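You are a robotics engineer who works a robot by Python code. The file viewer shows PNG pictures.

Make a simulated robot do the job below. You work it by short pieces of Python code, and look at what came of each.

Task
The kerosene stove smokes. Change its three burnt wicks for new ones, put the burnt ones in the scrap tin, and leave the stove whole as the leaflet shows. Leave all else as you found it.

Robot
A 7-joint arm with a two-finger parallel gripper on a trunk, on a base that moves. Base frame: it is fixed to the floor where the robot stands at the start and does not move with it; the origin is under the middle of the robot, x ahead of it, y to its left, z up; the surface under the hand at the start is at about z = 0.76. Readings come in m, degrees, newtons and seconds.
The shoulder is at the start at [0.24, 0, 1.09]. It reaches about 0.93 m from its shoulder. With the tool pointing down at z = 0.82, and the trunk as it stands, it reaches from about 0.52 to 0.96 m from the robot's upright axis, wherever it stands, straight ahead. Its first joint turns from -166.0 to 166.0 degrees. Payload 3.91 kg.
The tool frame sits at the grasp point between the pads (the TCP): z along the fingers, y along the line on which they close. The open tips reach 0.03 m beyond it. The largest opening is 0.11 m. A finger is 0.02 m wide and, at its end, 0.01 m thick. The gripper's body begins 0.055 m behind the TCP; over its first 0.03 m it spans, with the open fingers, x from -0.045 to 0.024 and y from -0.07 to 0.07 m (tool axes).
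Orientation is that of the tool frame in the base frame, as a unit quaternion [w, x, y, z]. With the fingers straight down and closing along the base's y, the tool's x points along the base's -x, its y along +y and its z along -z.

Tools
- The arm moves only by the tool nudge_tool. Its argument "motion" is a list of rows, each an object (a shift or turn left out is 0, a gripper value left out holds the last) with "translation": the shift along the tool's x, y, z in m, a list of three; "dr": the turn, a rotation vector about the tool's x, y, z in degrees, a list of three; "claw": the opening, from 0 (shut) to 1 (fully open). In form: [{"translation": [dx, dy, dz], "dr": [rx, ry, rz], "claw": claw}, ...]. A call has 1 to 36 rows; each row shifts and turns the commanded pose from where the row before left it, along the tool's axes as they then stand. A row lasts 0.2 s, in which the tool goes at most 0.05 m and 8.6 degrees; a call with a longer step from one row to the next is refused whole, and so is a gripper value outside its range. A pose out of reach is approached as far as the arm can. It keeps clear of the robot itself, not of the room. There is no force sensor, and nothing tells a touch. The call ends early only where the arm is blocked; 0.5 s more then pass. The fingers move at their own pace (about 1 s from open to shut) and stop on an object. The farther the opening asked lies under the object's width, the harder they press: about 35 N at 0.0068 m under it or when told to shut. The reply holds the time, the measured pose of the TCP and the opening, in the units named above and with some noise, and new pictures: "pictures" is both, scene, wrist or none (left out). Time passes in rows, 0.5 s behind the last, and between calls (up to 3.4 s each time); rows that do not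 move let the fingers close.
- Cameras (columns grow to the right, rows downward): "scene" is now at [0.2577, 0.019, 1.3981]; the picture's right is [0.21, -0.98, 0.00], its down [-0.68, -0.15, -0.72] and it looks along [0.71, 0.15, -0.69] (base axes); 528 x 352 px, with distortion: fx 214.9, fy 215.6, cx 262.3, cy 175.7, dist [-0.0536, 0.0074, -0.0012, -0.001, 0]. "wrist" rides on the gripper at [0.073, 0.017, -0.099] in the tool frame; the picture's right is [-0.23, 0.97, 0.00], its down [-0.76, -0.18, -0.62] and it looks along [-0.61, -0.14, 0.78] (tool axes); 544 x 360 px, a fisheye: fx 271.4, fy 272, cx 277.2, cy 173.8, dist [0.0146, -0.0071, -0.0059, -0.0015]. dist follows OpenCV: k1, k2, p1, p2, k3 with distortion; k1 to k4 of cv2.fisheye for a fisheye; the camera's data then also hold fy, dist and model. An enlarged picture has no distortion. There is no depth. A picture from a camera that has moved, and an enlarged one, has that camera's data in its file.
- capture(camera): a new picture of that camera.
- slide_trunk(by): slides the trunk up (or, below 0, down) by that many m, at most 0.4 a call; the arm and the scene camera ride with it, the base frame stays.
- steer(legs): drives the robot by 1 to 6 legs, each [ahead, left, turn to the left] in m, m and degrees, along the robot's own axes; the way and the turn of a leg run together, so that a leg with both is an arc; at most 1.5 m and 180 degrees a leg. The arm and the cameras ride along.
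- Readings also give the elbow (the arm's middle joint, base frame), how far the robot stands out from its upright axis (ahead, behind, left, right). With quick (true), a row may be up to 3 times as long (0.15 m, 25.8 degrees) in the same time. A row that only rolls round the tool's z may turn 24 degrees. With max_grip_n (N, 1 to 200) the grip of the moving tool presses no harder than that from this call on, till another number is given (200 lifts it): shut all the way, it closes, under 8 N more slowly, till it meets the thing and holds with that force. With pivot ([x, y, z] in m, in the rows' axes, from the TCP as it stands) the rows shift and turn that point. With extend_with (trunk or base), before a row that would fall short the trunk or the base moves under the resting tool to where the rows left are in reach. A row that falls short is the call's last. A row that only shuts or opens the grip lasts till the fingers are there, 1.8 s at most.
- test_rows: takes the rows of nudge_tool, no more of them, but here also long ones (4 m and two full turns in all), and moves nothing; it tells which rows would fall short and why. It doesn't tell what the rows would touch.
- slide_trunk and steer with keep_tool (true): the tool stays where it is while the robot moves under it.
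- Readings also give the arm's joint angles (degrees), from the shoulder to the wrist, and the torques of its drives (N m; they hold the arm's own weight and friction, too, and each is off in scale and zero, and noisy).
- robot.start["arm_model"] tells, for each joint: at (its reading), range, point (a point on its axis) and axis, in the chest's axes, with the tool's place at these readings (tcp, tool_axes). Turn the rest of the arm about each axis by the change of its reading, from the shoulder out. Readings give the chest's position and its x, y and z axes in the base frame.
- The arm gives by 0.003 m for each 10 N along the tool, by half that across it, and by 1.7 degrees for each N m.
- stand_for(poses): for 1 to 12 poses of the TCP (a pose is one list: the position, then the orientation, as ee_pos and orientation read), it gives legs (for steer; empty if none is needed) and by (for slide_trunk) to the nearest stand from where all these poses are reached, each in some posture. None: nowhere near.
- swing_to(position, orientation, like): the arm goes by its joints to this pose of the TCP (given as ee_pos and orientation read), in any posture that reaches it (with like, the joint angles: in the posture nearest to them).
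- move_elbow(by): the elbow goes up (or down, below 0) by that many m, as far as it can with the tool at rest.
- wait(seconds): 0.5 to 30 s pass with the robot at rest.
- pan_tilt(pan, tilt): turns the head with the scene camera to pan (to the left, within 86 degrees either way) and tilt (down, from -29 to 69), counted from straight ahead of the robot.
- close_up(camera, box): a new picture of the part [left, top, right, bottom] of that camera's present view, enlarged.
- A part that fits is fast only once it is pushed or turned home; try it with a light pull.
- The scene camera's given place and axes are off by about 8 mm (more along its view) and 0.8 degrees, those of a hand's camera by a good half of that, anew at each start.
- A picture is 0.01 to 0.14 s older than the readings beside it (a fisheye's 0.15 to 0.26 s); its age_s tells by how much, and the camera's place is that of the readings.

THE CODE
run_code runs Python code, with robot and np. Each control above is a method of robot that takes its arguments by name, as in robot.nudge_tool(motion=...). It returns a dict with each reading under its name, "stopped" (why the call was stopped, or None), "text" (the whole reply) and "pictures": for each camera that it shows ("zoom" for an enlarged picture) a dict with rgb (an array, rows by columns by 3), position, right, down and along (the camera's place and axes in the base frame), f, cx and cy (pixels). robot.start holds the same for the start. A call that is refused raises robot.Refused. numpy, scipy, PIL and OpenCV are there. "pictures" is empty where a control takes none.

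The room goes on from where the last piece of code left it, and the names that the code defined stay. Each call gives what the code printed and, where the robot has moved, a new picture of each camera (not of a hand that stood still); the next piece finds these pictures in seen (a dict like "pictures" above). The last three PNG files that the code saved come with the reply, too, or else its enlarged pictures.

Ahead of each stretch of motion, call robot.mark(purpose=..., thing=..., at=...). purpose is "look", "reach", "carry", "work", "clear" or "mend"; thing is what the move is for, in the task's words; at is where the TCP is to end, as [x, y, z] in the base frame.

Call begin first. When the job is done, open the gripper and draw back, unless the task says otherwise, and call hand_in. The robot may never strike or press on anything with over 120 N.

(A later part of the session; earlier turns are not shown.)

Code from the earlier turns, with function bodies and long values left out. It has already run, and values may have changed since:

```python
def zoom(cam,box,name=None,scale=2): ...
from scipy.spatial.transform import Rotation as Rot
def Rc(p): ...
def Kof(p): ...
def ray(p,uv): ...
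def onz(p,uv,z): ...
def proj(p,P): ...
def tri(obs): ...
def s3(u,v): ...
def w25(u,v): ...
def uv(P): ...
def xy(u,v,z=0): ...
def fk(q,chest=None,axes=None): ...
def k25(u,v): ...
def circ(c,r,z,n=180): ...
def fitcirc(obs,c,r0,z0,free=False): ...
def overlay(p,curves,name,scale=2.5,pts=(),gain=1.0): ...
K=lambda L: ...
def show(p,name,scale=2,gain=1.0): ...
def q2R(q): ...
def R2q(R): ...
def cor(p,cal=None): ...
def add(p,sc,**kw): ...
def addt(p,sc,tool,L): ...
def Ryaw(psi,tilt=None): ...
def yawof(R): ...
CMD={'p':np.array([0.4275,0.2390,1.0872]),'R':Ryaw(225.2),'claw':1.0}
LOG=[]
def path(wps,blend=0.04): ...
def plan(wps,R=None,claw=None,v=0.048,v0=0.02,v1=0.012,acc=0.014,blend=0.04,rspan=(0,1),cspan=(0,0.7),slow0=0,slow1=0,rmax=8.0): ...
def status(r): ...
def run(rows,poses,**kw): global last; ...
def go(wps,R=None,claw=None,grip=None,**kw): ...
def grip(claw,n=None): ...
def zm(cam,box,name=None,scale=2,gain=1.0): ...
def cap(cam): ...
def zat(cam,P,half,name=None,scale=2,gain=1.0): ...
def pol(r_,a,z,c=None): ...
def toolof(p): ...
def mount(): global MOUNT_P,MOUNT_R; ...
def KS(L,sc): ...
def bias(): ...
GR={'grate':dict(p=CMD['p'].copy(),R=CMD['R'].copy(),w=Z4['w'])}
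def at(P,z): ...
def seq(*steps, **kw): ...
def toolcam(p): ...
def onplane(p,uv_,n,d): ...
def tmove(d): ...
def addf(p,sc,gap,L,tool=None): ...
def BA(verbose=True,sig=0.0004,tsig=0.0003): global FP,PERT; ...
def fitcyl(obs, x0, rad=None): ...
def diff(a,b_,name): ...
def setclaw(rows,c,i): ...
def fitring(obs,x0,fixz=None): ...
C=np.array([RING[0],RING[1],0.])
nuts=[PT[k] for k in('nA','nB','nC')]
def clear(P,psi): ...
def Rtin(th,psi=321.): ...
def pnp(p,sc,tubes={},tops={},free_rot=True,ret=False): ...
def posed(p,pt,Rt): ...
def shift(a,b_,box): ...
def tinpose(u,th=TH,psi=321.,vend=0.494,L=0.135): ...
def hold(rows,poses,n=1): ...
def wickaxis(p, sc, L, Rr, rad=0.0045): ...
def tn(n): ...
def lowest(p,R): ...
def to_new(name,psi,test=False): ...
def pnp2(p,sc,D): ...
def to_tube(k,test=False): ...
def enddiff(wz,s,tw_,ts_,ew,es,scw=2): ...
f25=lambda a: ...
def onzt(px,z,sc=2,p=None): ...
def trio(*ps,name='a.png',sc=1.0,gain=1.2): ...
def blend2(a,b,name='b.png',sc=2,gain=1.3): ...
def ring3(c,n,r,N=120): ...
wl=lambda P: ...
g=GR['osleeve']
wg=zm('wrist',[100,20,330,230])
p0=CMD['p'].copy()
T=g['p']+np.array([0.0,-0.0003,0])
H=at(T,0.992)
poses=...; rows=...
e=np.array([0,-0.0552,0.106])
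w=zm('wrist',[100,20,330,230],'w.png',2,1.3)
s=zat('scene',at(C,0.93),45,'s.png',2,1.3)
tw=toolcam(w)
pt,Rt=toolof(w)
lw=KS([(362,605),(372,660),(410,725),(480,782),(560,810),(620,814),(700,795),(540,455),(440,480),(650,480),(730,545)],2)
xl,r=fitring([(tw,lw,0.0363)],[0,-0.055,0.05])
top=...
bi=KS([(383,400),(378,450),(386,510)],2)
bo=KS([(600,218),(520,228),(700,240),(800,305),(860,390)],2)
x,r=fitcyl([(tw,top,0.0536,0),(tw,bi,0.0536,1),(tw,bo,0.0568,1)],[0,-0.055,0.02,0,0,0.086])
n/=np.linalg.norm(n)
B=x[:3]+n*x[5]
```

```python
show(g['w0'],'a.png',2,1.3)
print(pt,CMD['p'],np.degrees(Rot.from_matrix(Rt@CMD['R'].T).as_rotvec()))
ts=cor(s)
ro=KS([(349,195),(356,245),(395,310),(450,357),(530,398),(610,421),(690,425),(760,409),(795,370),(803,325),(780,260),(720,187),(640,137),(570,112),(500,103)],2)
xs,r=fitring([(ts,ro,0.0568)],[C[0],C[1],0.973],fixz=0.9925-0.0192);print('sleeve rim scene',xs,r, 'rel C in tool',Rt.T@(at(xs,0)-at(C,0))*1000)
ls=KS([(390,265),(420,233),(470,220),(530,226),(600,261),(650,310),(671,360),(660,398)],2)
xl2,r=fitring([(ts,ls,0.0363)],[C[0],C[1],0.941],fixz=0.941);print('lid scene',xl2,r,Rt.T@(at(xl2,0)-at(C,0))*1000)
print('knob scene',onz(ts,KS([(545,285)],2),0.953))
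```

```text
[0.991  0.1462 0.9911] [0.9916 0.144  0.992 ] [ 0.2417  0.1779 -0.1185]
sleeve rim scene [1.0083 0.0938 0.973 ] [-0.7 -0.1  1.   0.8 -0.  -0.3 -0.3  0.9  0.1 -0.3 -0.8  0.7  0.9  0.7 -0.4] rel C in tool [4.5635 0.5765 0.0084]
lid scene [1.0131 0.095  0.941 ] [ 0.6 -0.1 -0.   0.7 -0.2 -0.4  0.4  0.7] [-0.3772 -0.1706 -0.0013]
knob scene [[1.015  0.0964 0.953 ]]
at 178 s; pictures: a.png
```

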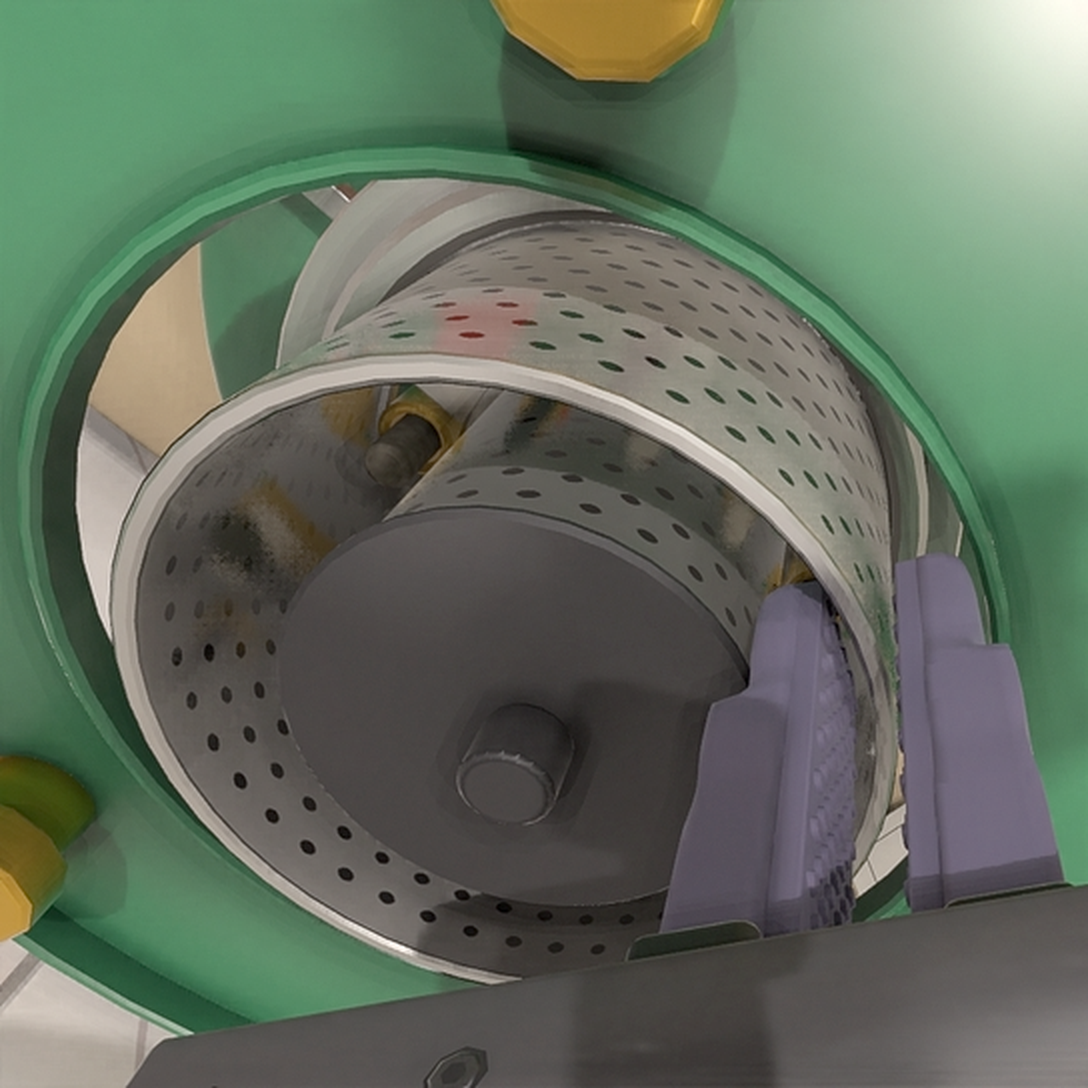

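```python
t0=toolcam(g['w0'])
lw0=KS([(278,660),(290,735),(340,810),(420,867),(500,897),(570,905),(660,892),(460,517),(370,537),(560,532),(680,600),(305,585)],2)
xl0,r=fitring([(t0,lw0,0.0363)],[0,-0.055,0.02]);print('lid in tool (orig)',xl0*1000,r)
print('knob orig',onzt((504,789),xl0[2]-0.012,p=g['w0'])*1000)
top0=KS([(430,383),(300,400),(200,457),(147,535),(133,625),(150,715),(210,815),(300,895),(400,950),(560,400),(650,437),(750,504),(820,582)],2)
bo0=KS([(600,224),(520,230),(700,247),(800,315),(860,400)],2)
x0,r=fitcyl([(t0,top0,0.0536,0),(t0,bo0,0.0568,1)],[0,-0.055,0.02,0,0,0.086]);print(x0*1000,r)
# collar of the top plate in both pictures (inner top edge)
c0=KS([(420,163),(300,183),(200,235),(100,340),(50,450),(45,540),(600,185),(720,240),(830,330),(930,450)],2)
c1=KS([(490,147),(350,170),(250,225),(180,310),(155,400),(620,162),(740,217),(850,305),(940,420)],2)
for t_,c_ in((t0,c0),(tw,c1)):
    xx,r=fitring([(t_,c_,0.074)],[0,-0.055,0.04]);print('collar',xx*1000,r)
print('tube7 orig',onzt((417,432),xl0[2]+0.0813,p=g['w0'])*1000,'now',onzt((464,403),xl[2]+0.0813)*1000)
print('wick7 orig',onzt((388,465),xl0[2]+0.0655,p=g['w0'])*1000,'now',onzt((437,423),xl[2]+0.0655)*1000)
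```

```text
lid in tool (orig) [ -1.5579 -56.1171  23.929 ] [-0.   0.1  0.2 -0.2 -0.2 -0.2  0.5  0.  -0.1 -0.  -0.2  0.1]
knob orig [ -1.7987 -56.2409  11.929 ]
[ -0.4471 -54.6704  19.0348  -1.8009  -4.133   88.6986] [-0.2  0.1  0.2  0.  -0.2 -0.   0.1 -0.1  0.1  0.1 -0.   0.  -0.  -0.1  0.1  0.   0.  -0.  -0.  -0. ]
collar [ -1.3028 -55.3097  36.8947] [ 0.4  0.  -0.8 -1.1  0.1  0.8  1.   0.7 -0.5 -0.6]
collar [ -1.5099 -55.7326  62.8487] [-0.2 -0.1  0.2  0.3 -0.4  0.3 -0.1 -0.5  0.4]
tube7 orig [ 27.5856 -90.2404 105.229 ] now [ 25.1896 -90.1329 131.9723]
wick7 orig [ 26.5861 -90.8725  89.429 ] now [ 25.9302 -90.6626 116.1723]
at 178 s; pictures: none, as the robot has not moved
```

```python
a=tmove([-0.0021,-0.0008,0.005]);b=at(a,0.9633)
seq(('go',[a,b],None,None,dict(v0=0.005,v=0.007,v1=0.003,acc=0.003,blend=0.002)),('hold',2))
w=zm('wrist',[100,20,330,230],'w.png',2,1.3)
s=zat('scene',at(C,0.93),45)
blend2(g['w0'],w)
overlay(cor(s),[circ(C,0.0568,0.945),circ(C,0.0363,0.941),circ(C,0.074,0.931)],'o.png',2,gain=1.3)
```

```text
t 179.7 pos [0.9948 0.144  0.9647] err mm [ 1.  -0.1  1.4] rot err [ 0.11  0.02 -0.02] yaw 203.2 gap 0.0024 stopped None
  q [66.8, 98.8, -97.0, 86.7, 99.4, -83.6, 41.0] tq [-0.57, 17.33, 8.22, -1.1, -0.02, -0.27, -0.04] elbow uv [0.3807 0.7292] 1.2039 chest z 1.1537
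at 180 s; pictures: scene, wrist, w.png, b.png, o.png
```

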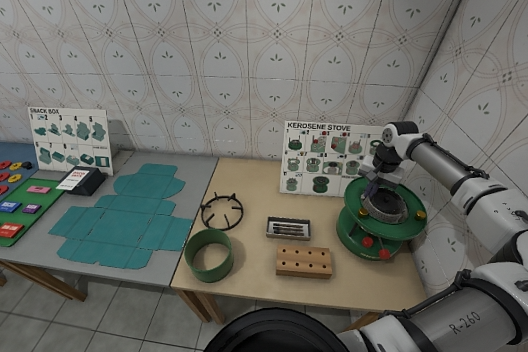

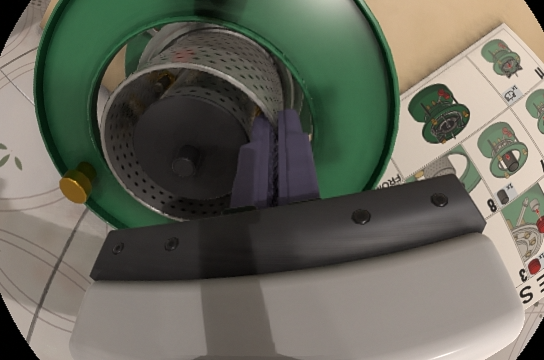

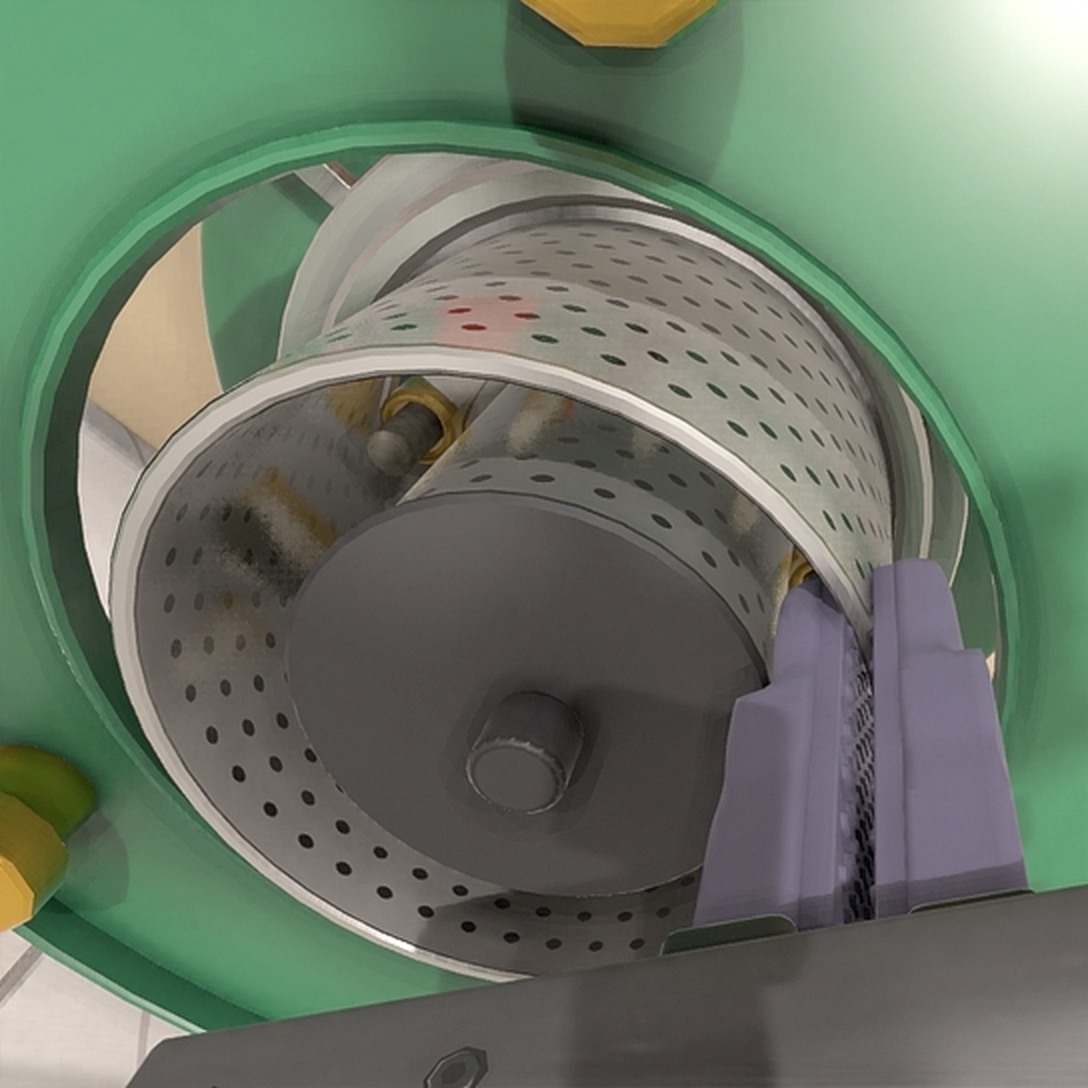

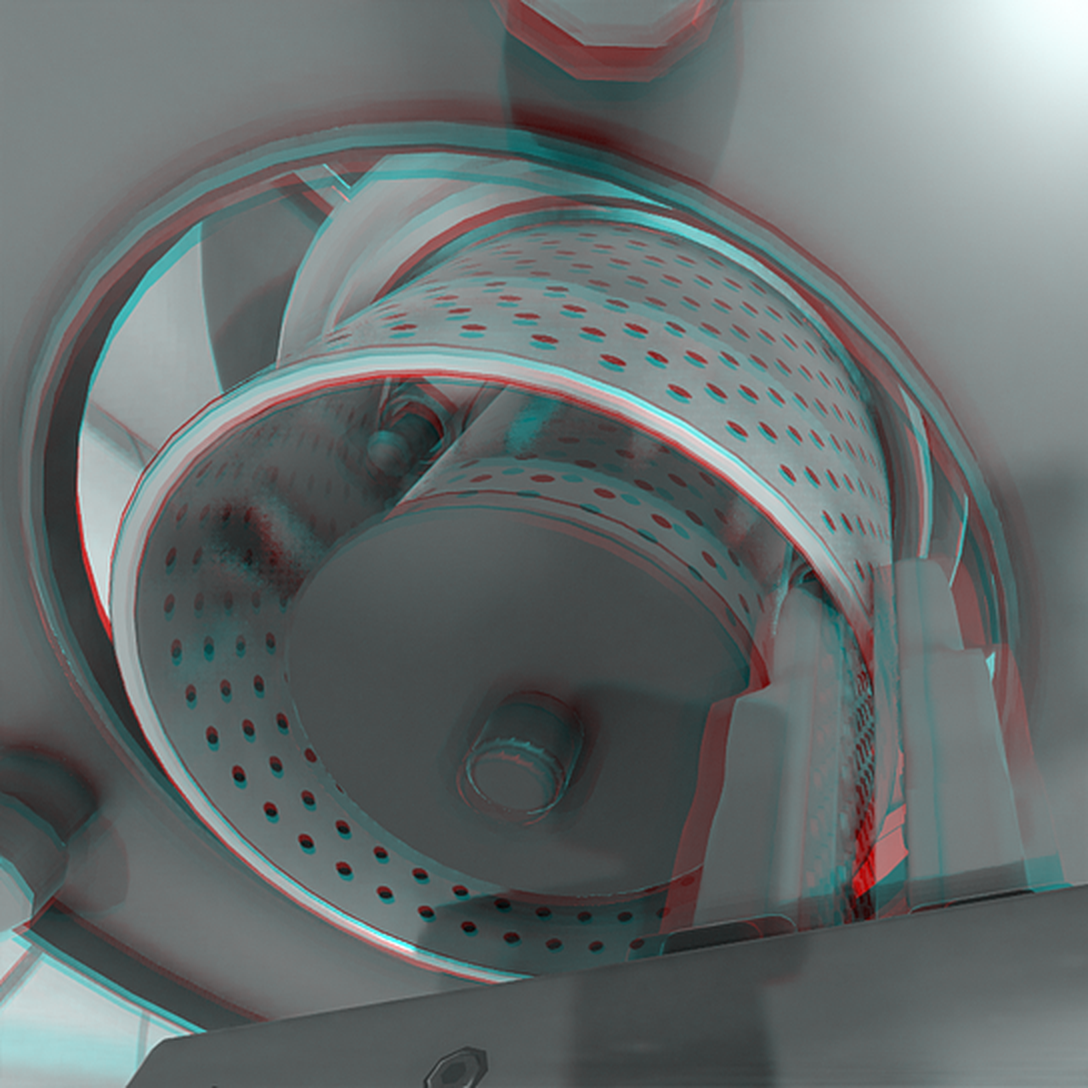

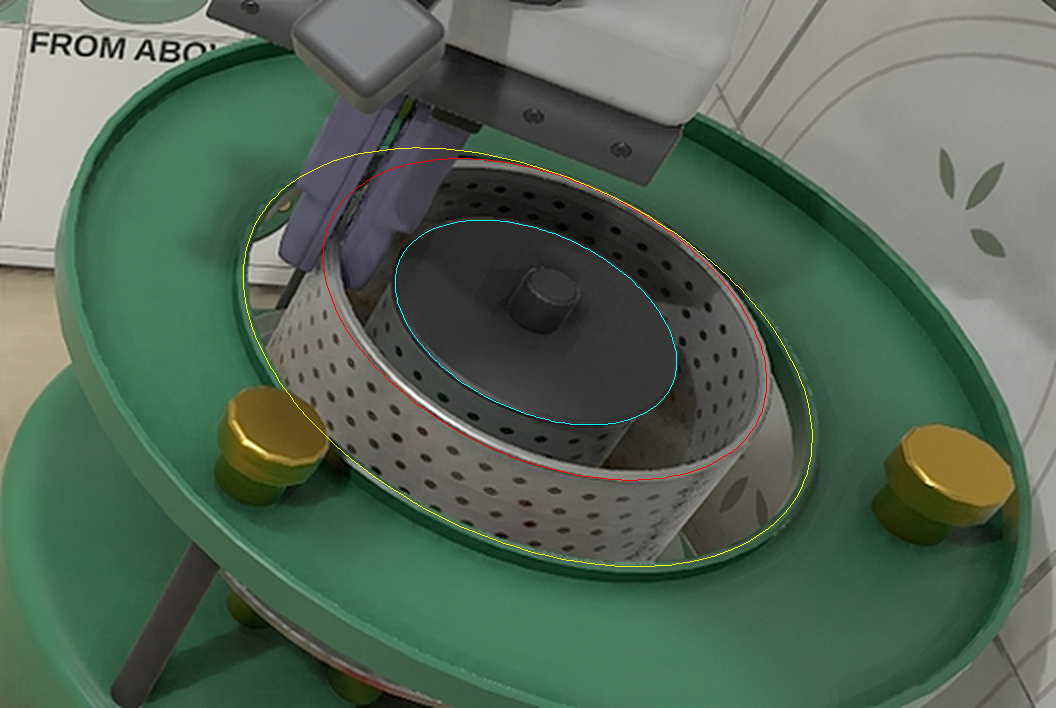

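```python
tw=toolcam(w)
lw=KS([(288,650),(300,722),(350,800),(430,857),(510,887),(580,895),(670,882),(470,502),(380,522),(570,517),(690,585),(315,572)],2)
xl,r=fitring([(tw,lw,0.0363)],[0,-0.055,0.02]);print('lid',xl*1000,'diff',(xl-xl0)*1000,r)
print('knob diff',(onzt((517,777),xl[2]-0.012)-onzt((504,789),xl0[2]-0.012,p=g['w0']))*1000)
print('tube7 diff',(onzt((422,422),xl[2]+0.0813)-onzt((417,432),xl0[2]+0.0813,p=g['w0']))*1000)
print('wick7 diff',(onzt((391,452),xl[2]+0.0655)-onzt((388,465),xl0[2]+0.0655,p=g['w0']))*1000)
# pose change from stove features by image matching
import cv2
def match(a,b,pts,h=14,sr=22):
    A=cv2.cvtColor(a['rgb'],cv2.COLOR_RGB2GRAY).astype(np.float32);B=cv2.cvtColor(b['rgb'],cv2.COLOR_RGB2GRAY).astype(np.float32);o=[]
    for (u,v) in pts:
        u,v=int(round(u)),int(round(v));t=A[max(v-h,0):v+h+1,max(u-h,0):u+h+1];y0=max(v-h-sr,0);x0=max(u-h-sr,0)
        m=cv2.matchTemplate(B[y0:v+h+sr+1,x0:u+h+sr+1],t,cv2.TM_CCOEFF_NORMED);m2=cv2.resize(m,None,fx=8,fy=8,interpolation=cv2.INTER_CUBIC);_,mx,_,l=cv2.minMaxLoc(m2)
        o.append((x0+(l[0]+.5)/8-.5-max(u-h,0),y0+(l[1]+.5)/8-.5-max(v-h,0),mx))
    return np.array(o)
pts=[(252,390),(205,222),(175,100),(30,400),(25,445),(290,32),(325,32)]
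print(match(g['w0'],w,pts).round(2))
print(match(g['w0'],w,[(235,165),(340,195),(400,240),(135,400),(235,462),(300,125),(380,160)],h=10,sr=8).round(2))
```

```text
lid [ -0.2793 -53.9861  24.6963] diff [1.2786 2.131  0.7673] [-0.   0.   0.2 -0.3 -0.2 -0.2  0.6  0.1  0.1 -0.1 -0.2  0.1]
knob diff [1.1104 2.3761 0.7673]
tube7 diff [1.445  1.6461 0.7673]
wick7 diff [1.9823 1.4787 0.7673]
[[  5.19  -6.56   0.96]
 [  1.44  -5.69   0.77]
 [  0.31  -6.56   0.89]
 [  0.94  -5.44   0.96]
 [  0.94  -5.31   0.98]
 [  3.69 -17.06   1.  ]
 [  3.56 -17.06   0.98]]
[[ 1.19 -3.81  0.97]
 [ 1.06 -2.81  0.99]
 [ 0.81 -2.19  0.98]
 [-0.81 -3.31  1.  ]
 [-0.81 -1.81  0.85]
 [ 2.19 -2.31  0.9 ]
 [ 1.44 -1.94  0.98]]
at 180 s; pictures: none, as the robot has not moved
```

```python
seq(('go',[tmove([0.0010,0.0011,0.0003])],None,None,dict(v0=0.003,v1=0.003)),('go',[tmove([0.0010,0.0011,0.0028])],None,None,dict(v0=0.002,v=0.002,v1=0.002)),('hold',2))
w=zm('wrist',[100,20,330,230],'w.png',2,1.3)
s=zat('scene',at(C,0.93),45)
blend2(g['w0'],w)
print(match(g['w0'],w,pts).round(2))
print(match(g['w0'],w,[(235,165),(340,195),(400,240),(135,400),(235,462),(300,125),(380,160)],h=10,sr=8).round(2))
```

```text
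t 180.8 pos [0.9918 0.1453 0.9632] err mm [-0.7  0.6  2.7] rot err [ 0.11  0.02 -0.02] yaw 203.2 gap 0.0024 stopped None
  q [66.7, 98.7, -96.9, 87.1, 99.2, -83.6, 41.4] tq [-0.57, 14.39, 6.33, -1.11, 0.01, -0.02, -0.02] elbow uv [0.3837 0.7309] 1.2038 chest z 1.1539
[[ 1.31  1.19  0.97]
 [-0.81  0.06  0.8 ]
 [-1.56 -0.56  0.95]
 [-0.81  0.31  0.96]
 [-1.06  0.31  1.  ]
 [-2.06 -2.31  0.99]
 [-2.06 -2.44  0.99]]
[[ 0.31 -2.94  0.99]
 [ 0.56 -2.44  0.99]
 [ 0.69 -1.81  0.97]
 [-1.44 -1.56  1.  ]
 [-1.06 -0.81  0.97]
 [ 0.44 -2.06  0.97]
 [ 0.06 -1.81  0.96]]
at 181 s; pictures: scene, wrist, w.png, b.png
```

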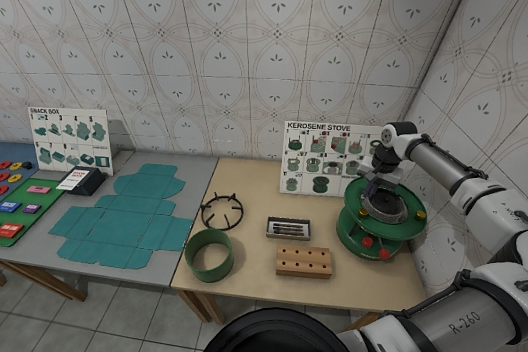

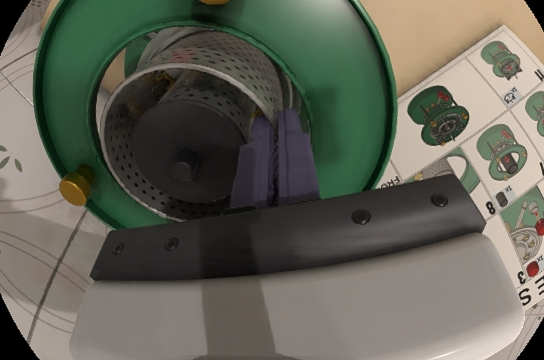

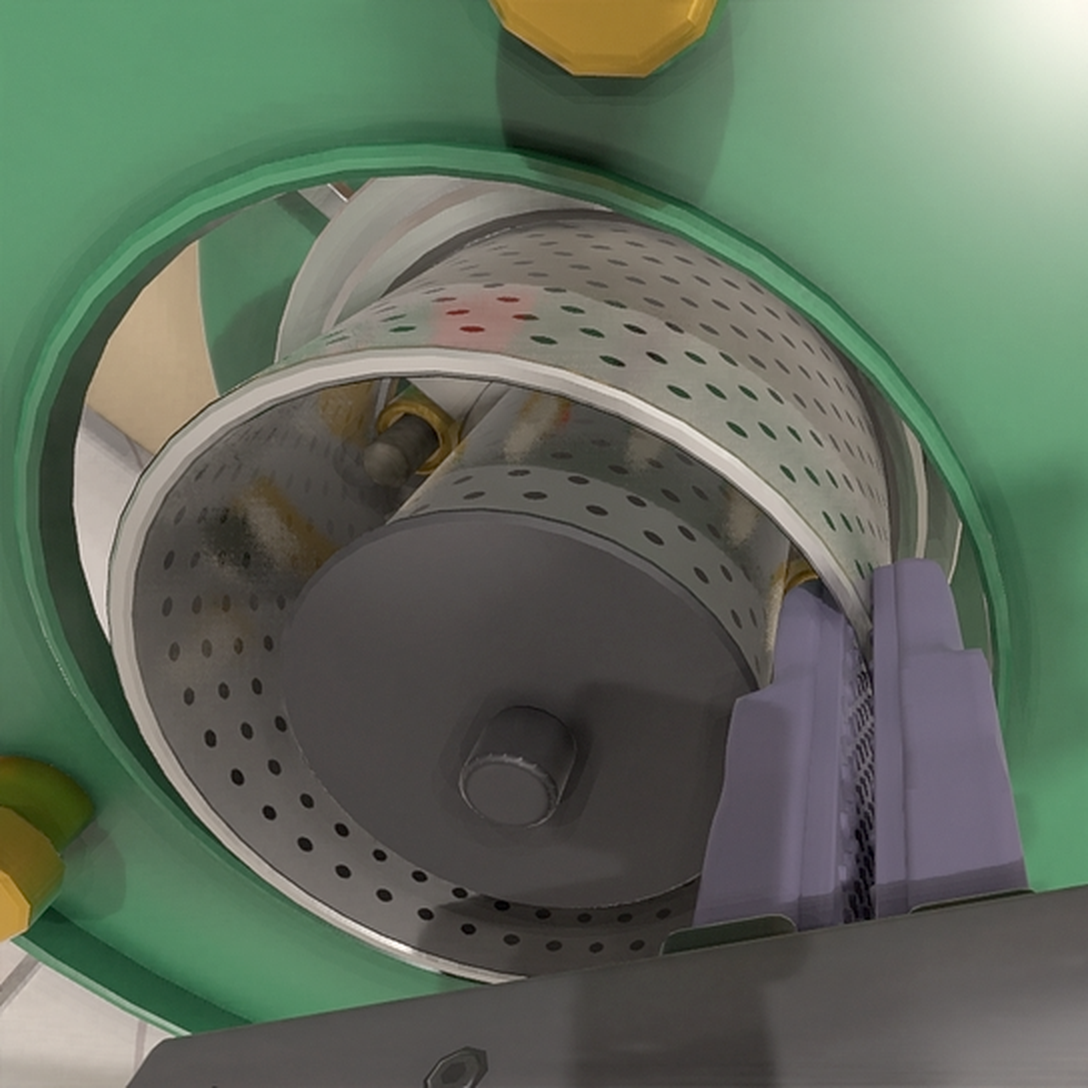

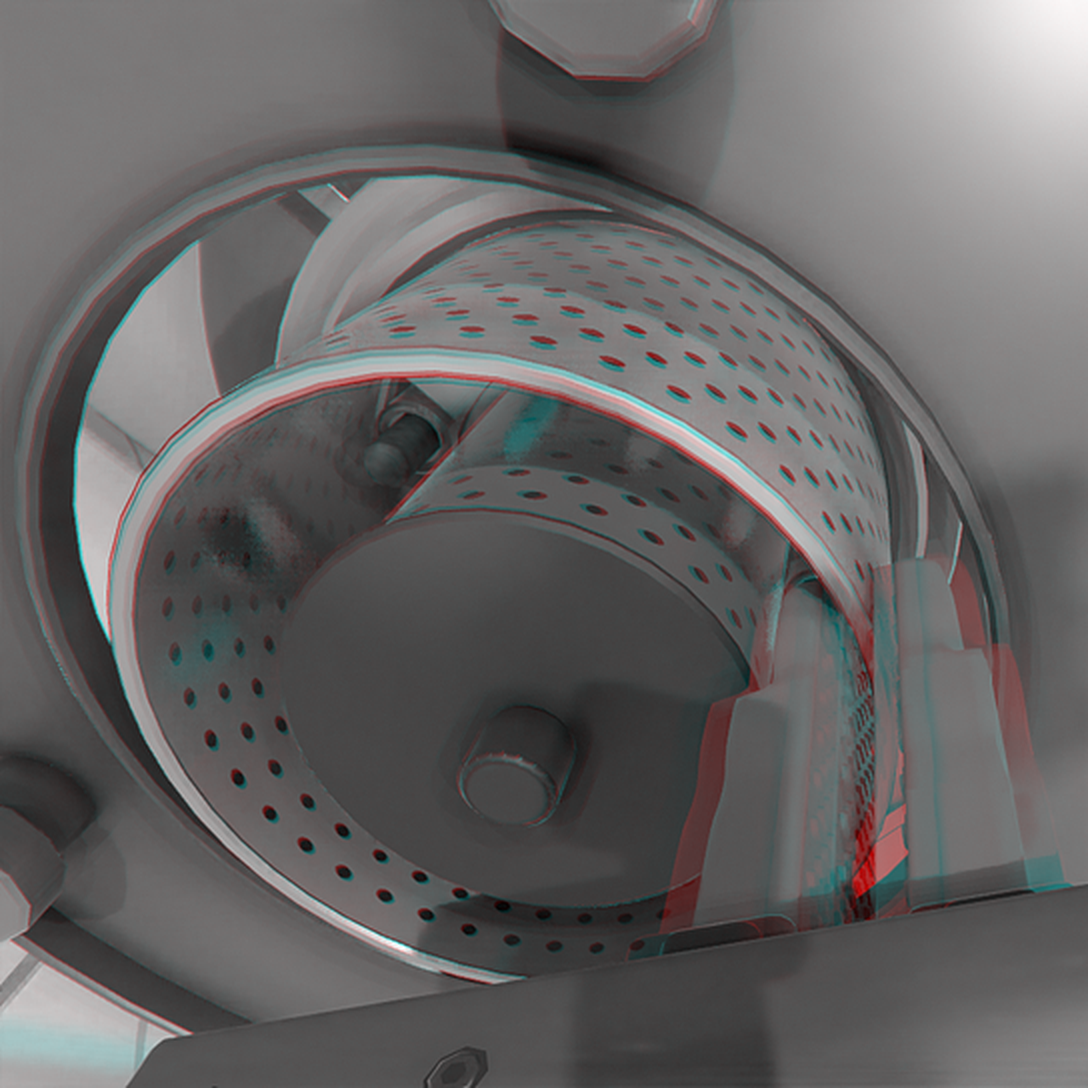

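```python
for i in (16,17,18,19): print(i,LOG[i][1]['joint torques'],LOG[i][1]['joint angles'])
p0=CMD['p'].copy()
robot.mark(purpose='clear',thing='outer sleeve',at=[float(x) for x in at(p0,1.0)])
seq(('claw',0.009/0.11),('hold',1))
wr=zm('wrist',[100,20,330,230]);blend2(GR['osleeve']['w0'],wr)
g=GR['shield'];G=at(g['park'],0.8765)
rows,poses=plan([at(p0,1.02),at(G,0.985),G],None,blend=[0.02,0.06],v0=0.01,slow0=0.02,v1=0.008,slow1=0.012)
i=next(k for k,(p,_) in enumerate(poses) if p[2]>1.0)
rows=setclaw(rows,0.02/0.11,i+1)
for (p,R_),row in zip(poses,rows):
    q=lowest(p,R_);print(np.round(np.r_[uv(p),p[2]],3),'rC',round(np.hypot(*(p-C)[:2]),3),'nut',round(min(np.hypot(*(p-n)[:2]) for n in nuts),3),'umax',round(uv(q)[:,0].max(),3),round(row.get('claw',-1)*110))
print(robot.test_rows(motion=rows)['text'])
```

```text
16 [-0.11, 17.19, 9.16, 0.69, -0.06, -0.23, -0.07] [65.7, 90.3, -84.0, 87.1, 89.9, -95.7, 43.4]
17 [-0.58, 13.95, 8.19, 0.08, 0.12, -0.38, -0.09] [12.3, 93.8, -104.3, 116.6, 87.1, -75.6, 126.3]
18 [0.1, 13.38, 8.25, 0.68, 0.02, -0.24, -0.12] [12.0, 92.6, -105.6, 116.0, 85.6, -74.9, 126.3]
19 [-0.5, 13.03, 7.63, 0.63, -0.03, -0.16, -0.07] [12.1, 92.6, -105.5, 116.0, 85.6, -74.9, 126.3]
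t 181.8 pos [0.9908 0.1442 0.9611] err mm [-1.7 -0.5  0.6] rot err [ 0.11  0.02 -0.02] yaw 203.2 gap 0.0089 stopped None
  q [66.8, 98.5, -97.1, 87.2, 99.0, -83.3, 41.5] tq [-0.32, 16.88, 7.94, -1.01, -0.03, -0.14, -0.03] elbow uv [0.3807 0.7304] 1.2006 chest z 1.1537
[0.737 0.68  0.97 ] rC 0.054 nut 0.086 umax 0.809 -110
[0.737 0.68  0.981] rC 0.054 nut 0.086 umax 0.809 -110
[0.737 0.68  0.998] rC 0.054 nut 0.086 umax 0.809 -110
[0.732 0.663 1.019] rC 0.068 nut 0.077 umax 0.804 -110
[0.719 0.62  1.016] rC 0.108 nut 0.066 umax 0.792 20
[0.706 0.574 1.013] rC 0.153 nut 0.084 umax 0.779 -110
[0.693 0.528 1.01 ] rC 0.2 nut 0.12 umax 0.765 -110
[0.679 0.482 1.007] rC 0.247 nut 0.162 umax 0.752 -110
[0.666 0.436 1.004] rC 0.295 nut 0.206 umax 0.738 -110
[0.653 0.39  1.002] rC 0.342 nut 0.252 umax 0.725 -110
[0.639 0.344 0.999] rC 0.39 nut 0.299 umax 0.712 -110
[0.626 0.298 0.996] rC 0.438 nut 0.346 umax 0.698 -110
[0.613 0.252 0.993] rC 0.485 nut 0.393 umax 0.685 -110
[0.599 0.206 0.99 ] rC 0.533 nut 0.44 umax 0.672 -110
[0.586 0.161 0.983] rC 0.58 nut 0.487 umax 0.659 -110
[0.578 0.132 0.949] rC 0.61 nut 0.516 umax 0.65 -110
[0.577 0.129 0.915] rC 0.613 nut 0.519 umax 0.649 -110
[0.577 0.129 0.894] rC 0.613 nut 0.519 umax 0.649 -110
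[0.577 0.129 0.884] rC 0.613 nut 0.519 umax 0.649 -110
[0.577 0.129 0.876] rC 0.613 nut 0.519 umax 0.649 -110
every row is in reach
at 182 s; pictures: scene, wrist, b.png
```

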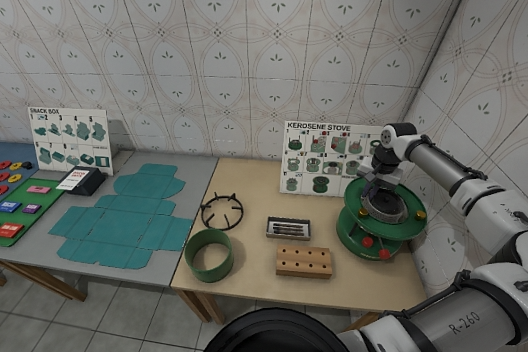

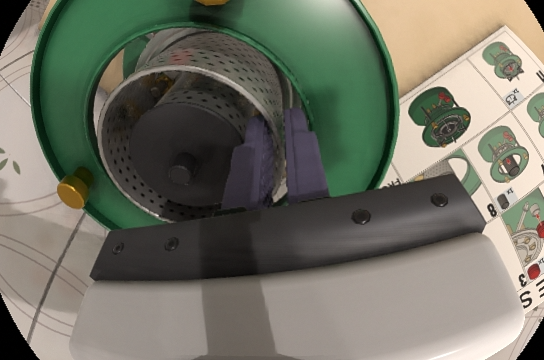

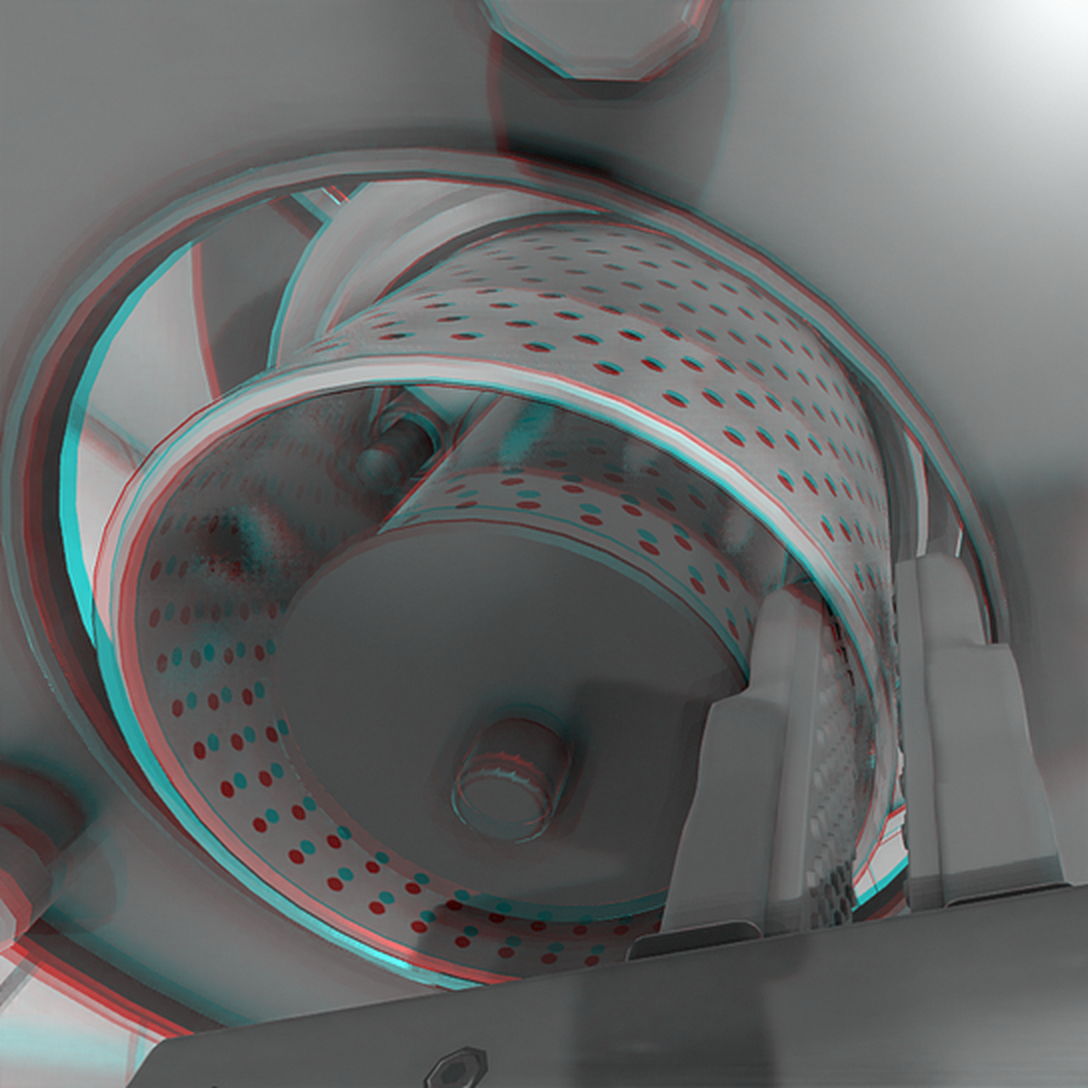

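```python
robot.mark(purpose='reach',thing='green shield',at=[float(x) for x in G])
run(*hold(rows,poses,2))
w=zm('wrist',[70,20,330,235],'w.png',2,1.3)
trio(g['w'],g['wpark'],w)
s=zat('scene',at(G,0.85),22,'s.png',2,1.3)
s1=zat('scene',at(C,0.93),45)
```

```text
t 186.3 pos [0.4635 0.3665 0.8777] err mm [-0.2 -0.4  1.2] rot err [ 0.14 -0.09 -0.02] yaw 203.2 gap 0.0202 stopped None
  q [10.8, 98.8, -107.9, 116.7, 89.9, -70.0, 126.6] tq [-0.21, 13.43, 7.73, -0.11, 0.0, -0.15, -0.04] elbow uv [0.594  0.4703] 1.2038 chest z 1.1604
at 186 s; pictures: scene, wrist, w.png, a.png, s.png
```

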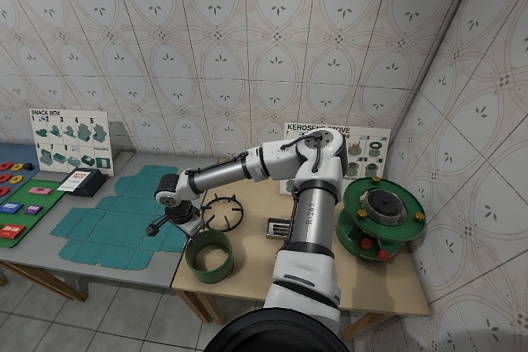

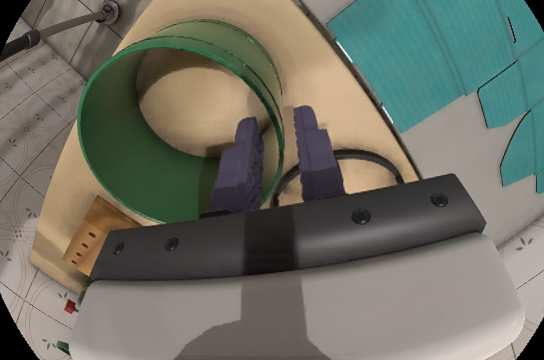

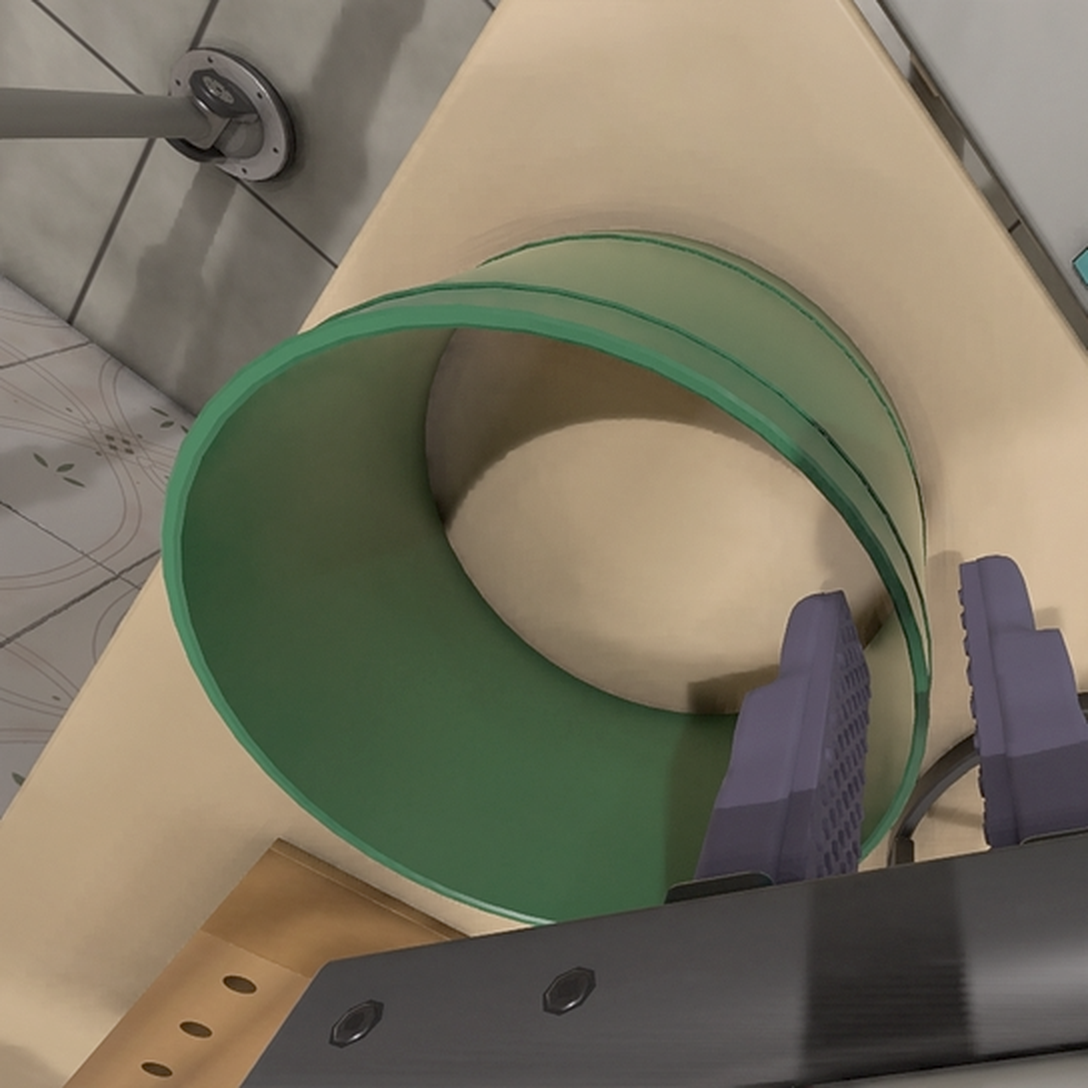

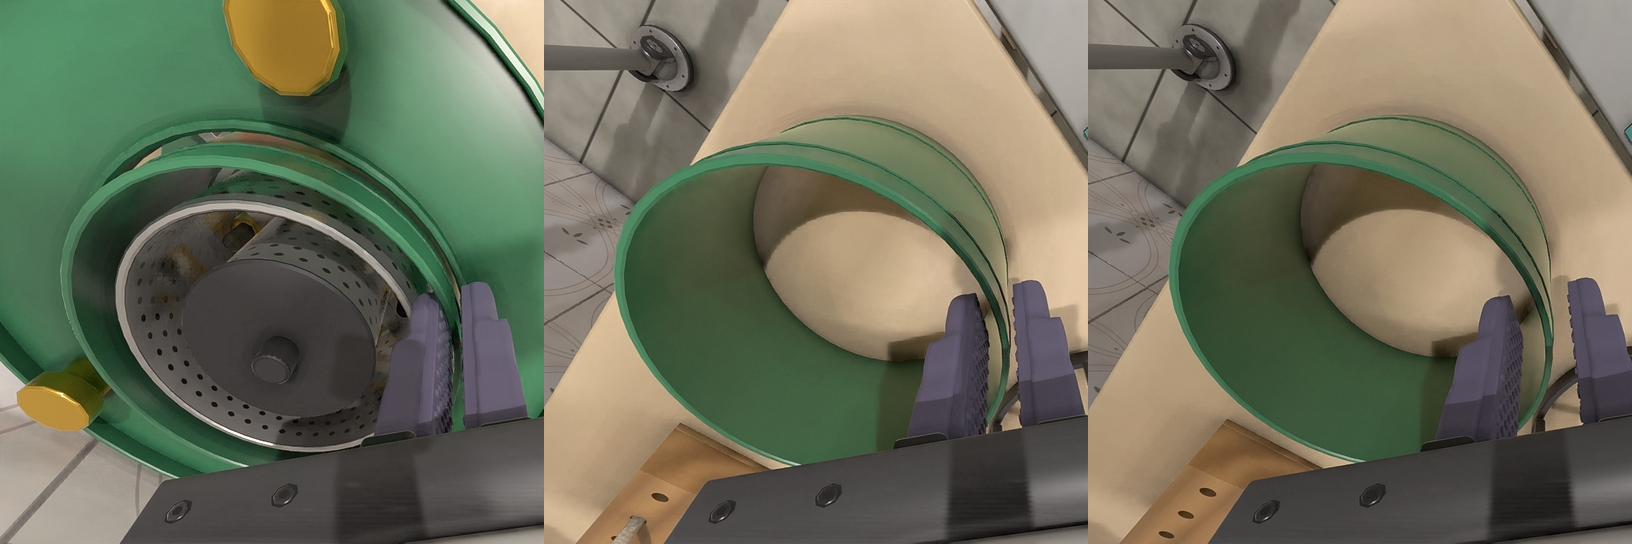

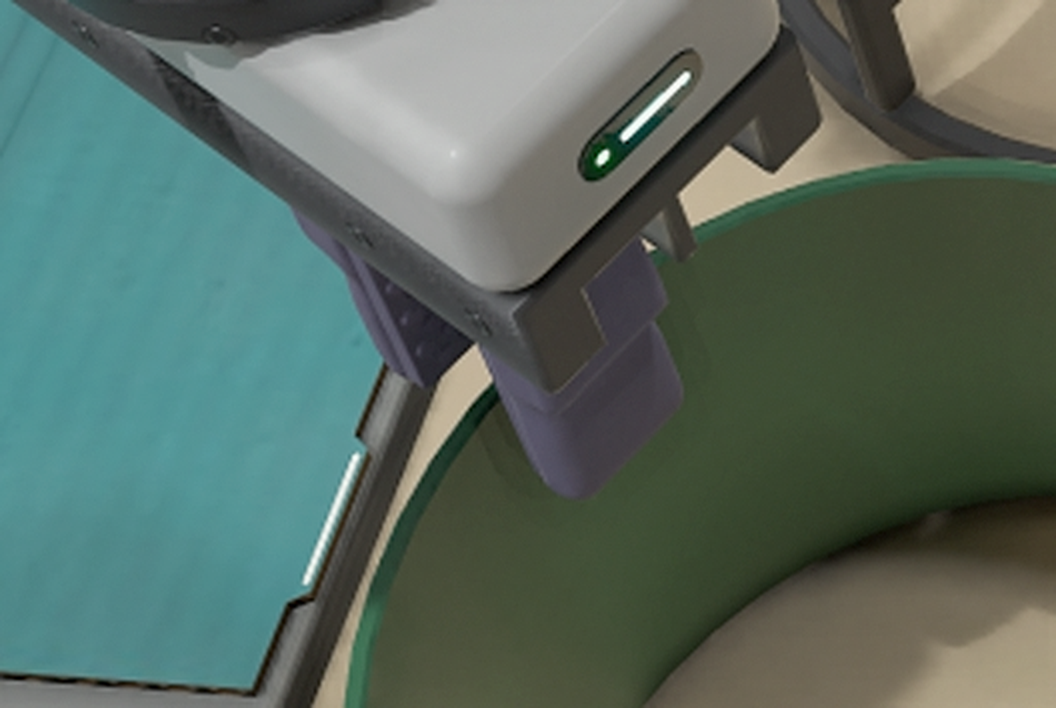

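```python
def shfit(p,top,bi):
    tw=toolcam(p);x,r=fitcyl([(tw,KS(top,2),0.067,0),(tw,KS(bi,2),0.067,1)],[0,-0.068,0.026,0,0,0.093]);n=np.array([x[3],x[4],1]);n/=np.linalg.norm(n);B=x[:3]+n*x[5]
    print('top',(x[:3]*1000).round(1),'tilt deg',np.degrees(x[3:5]).round(2),'h',round(x[5]*1000,1),'foot',(B*1000).round(1),r);return x,n,B
topS=[(440,326),(350,340),(250,390),(195,465),(182,550),(205,650),(280,765),(380,855),(480,903),(560,340),(680,385),(780,452),(860,540),(905,620),(914,700),(900,790)]
biS=[(440,360),(426,430),(445,530),(500,618),(580,680),(660,708),(730,714)]
xS,nS,BS=shfit(w,topS,biS);wS=w
overlay(toolcam(w),[ring3(xS[:3],nS,0.067),ring3(BS,nS,0.067)],'o.png',2,gain=1.3)
overlay(cor(s1),[circ(C,0.0568,0.945),circ(C,0.0363,0.941),circ(C,0.074,0.931)],'o2.png',2,gain=1.3)
```

```text
top [ -0.4 -68.   28.5] tilt deg [ 0.05 -0.06] h 92.5 foot [ -0.3 -68.1 121.1] [ 0.1  0.1  0.5  0.5 -0.1 -0.7 -1.2  0.6  0.6 -0.2 -0.2 -0.2 -0.1  0.6 -0.5  0.1  0.2  0.  -0.1  0.3  0.2 -0.5 -0.   0.  -0. ]
at 186 s; pictures: o.png, o2.png
```

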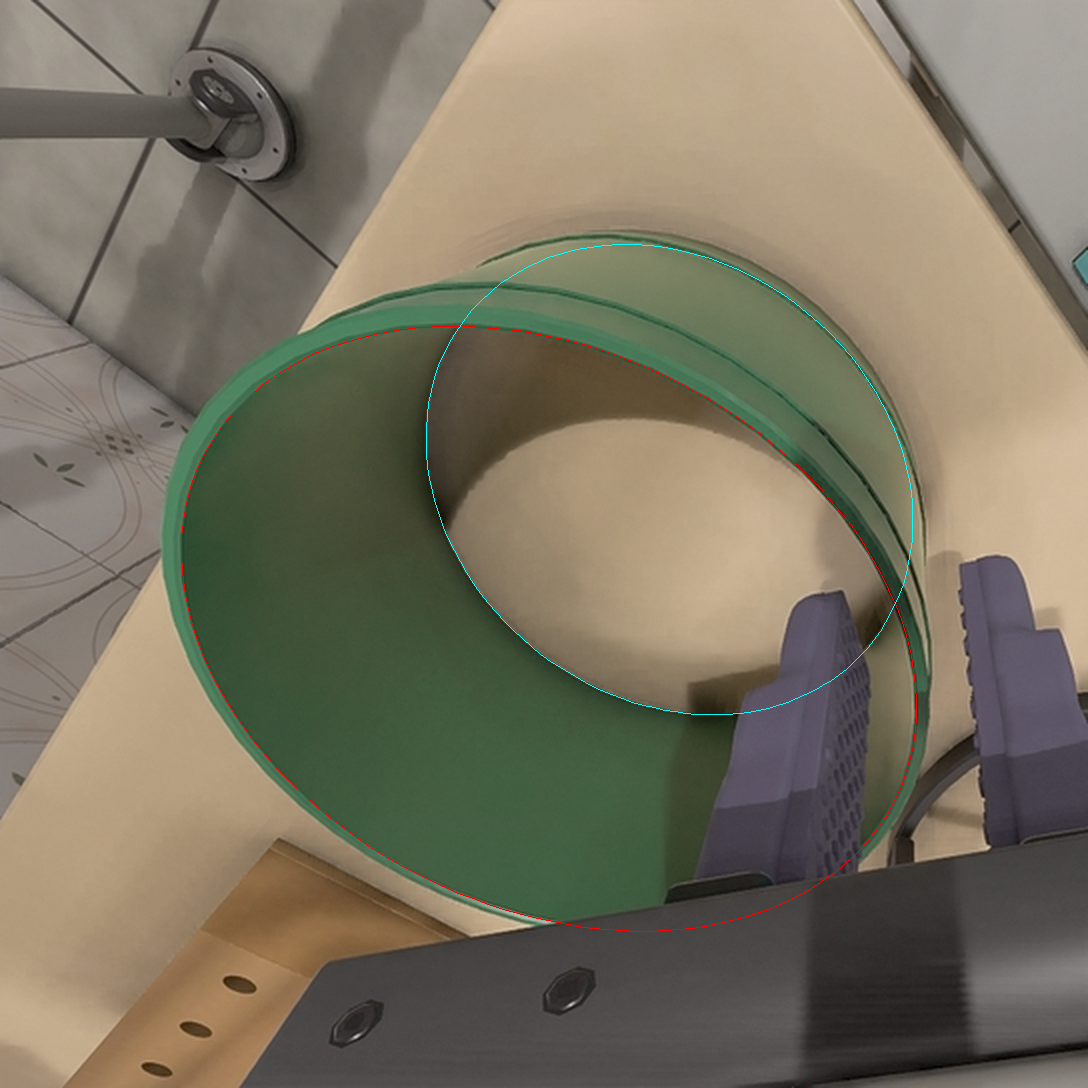

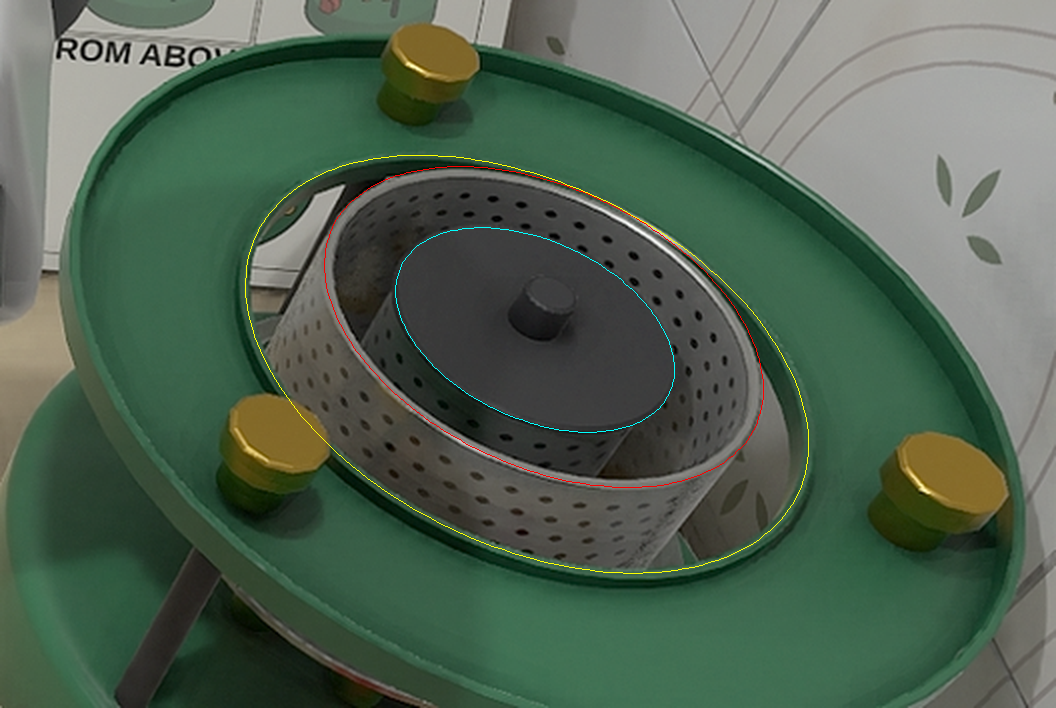

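```python
seq(('go',[tmove([0,0.0002,0.0019])],None,None,dict(v0=0.003,v1=0.003)),('claw',0),max_grip_n=60)
p0=CMD['p'].copy()
robot.mark(purpose='carry',thing='green shield',at=[0.9857,0.158,0.979])
seq(('go',[at(p0,p0[2]+0.03)],None,None,dict(v0=0.006,v1=0.012,acc=0.006)),('hold',2))
w=zm('wrist',[70,20,330,235],'w.png',2,1.3)
blend2(wS,w)
```

```text
t 187.2 pos [0.464  0.3672 0.8762] err mm [0.4 0.1 1.6] rot err [ 0.11  0.02 -0.02] yaw 203.2 gap 0.0032 stopped None
  q [10.7, 98.6, -108.1, 116.6, 89.7, -69.9, 126.7] tq [-0.15, 13.44, 7.54, -0.11, -0.03, -0.23, -0.07] elbow uv [0.593  0.4689] 1.2032 chest z 1.1604
t 188.4 pos [0.4633 0.3673 0.9058] err mm [-0.3  0.2  1.2] rot err [ 0.34  0.07 -0.13] yaw 203.1 gap 0.0032 stopped None
  q [11.7, 101.1, -105.0, 117.6, 93.0, -71.5, 126.0] tq [-0.26, 13.27, 8.21, -0.45, 0.01, -0.24, -0.05] elbow uv [0.5892 0.4753] 1.2228 chest z 1.1611
at 188 s; pictures: scene, wrist, w.png, b.png
```

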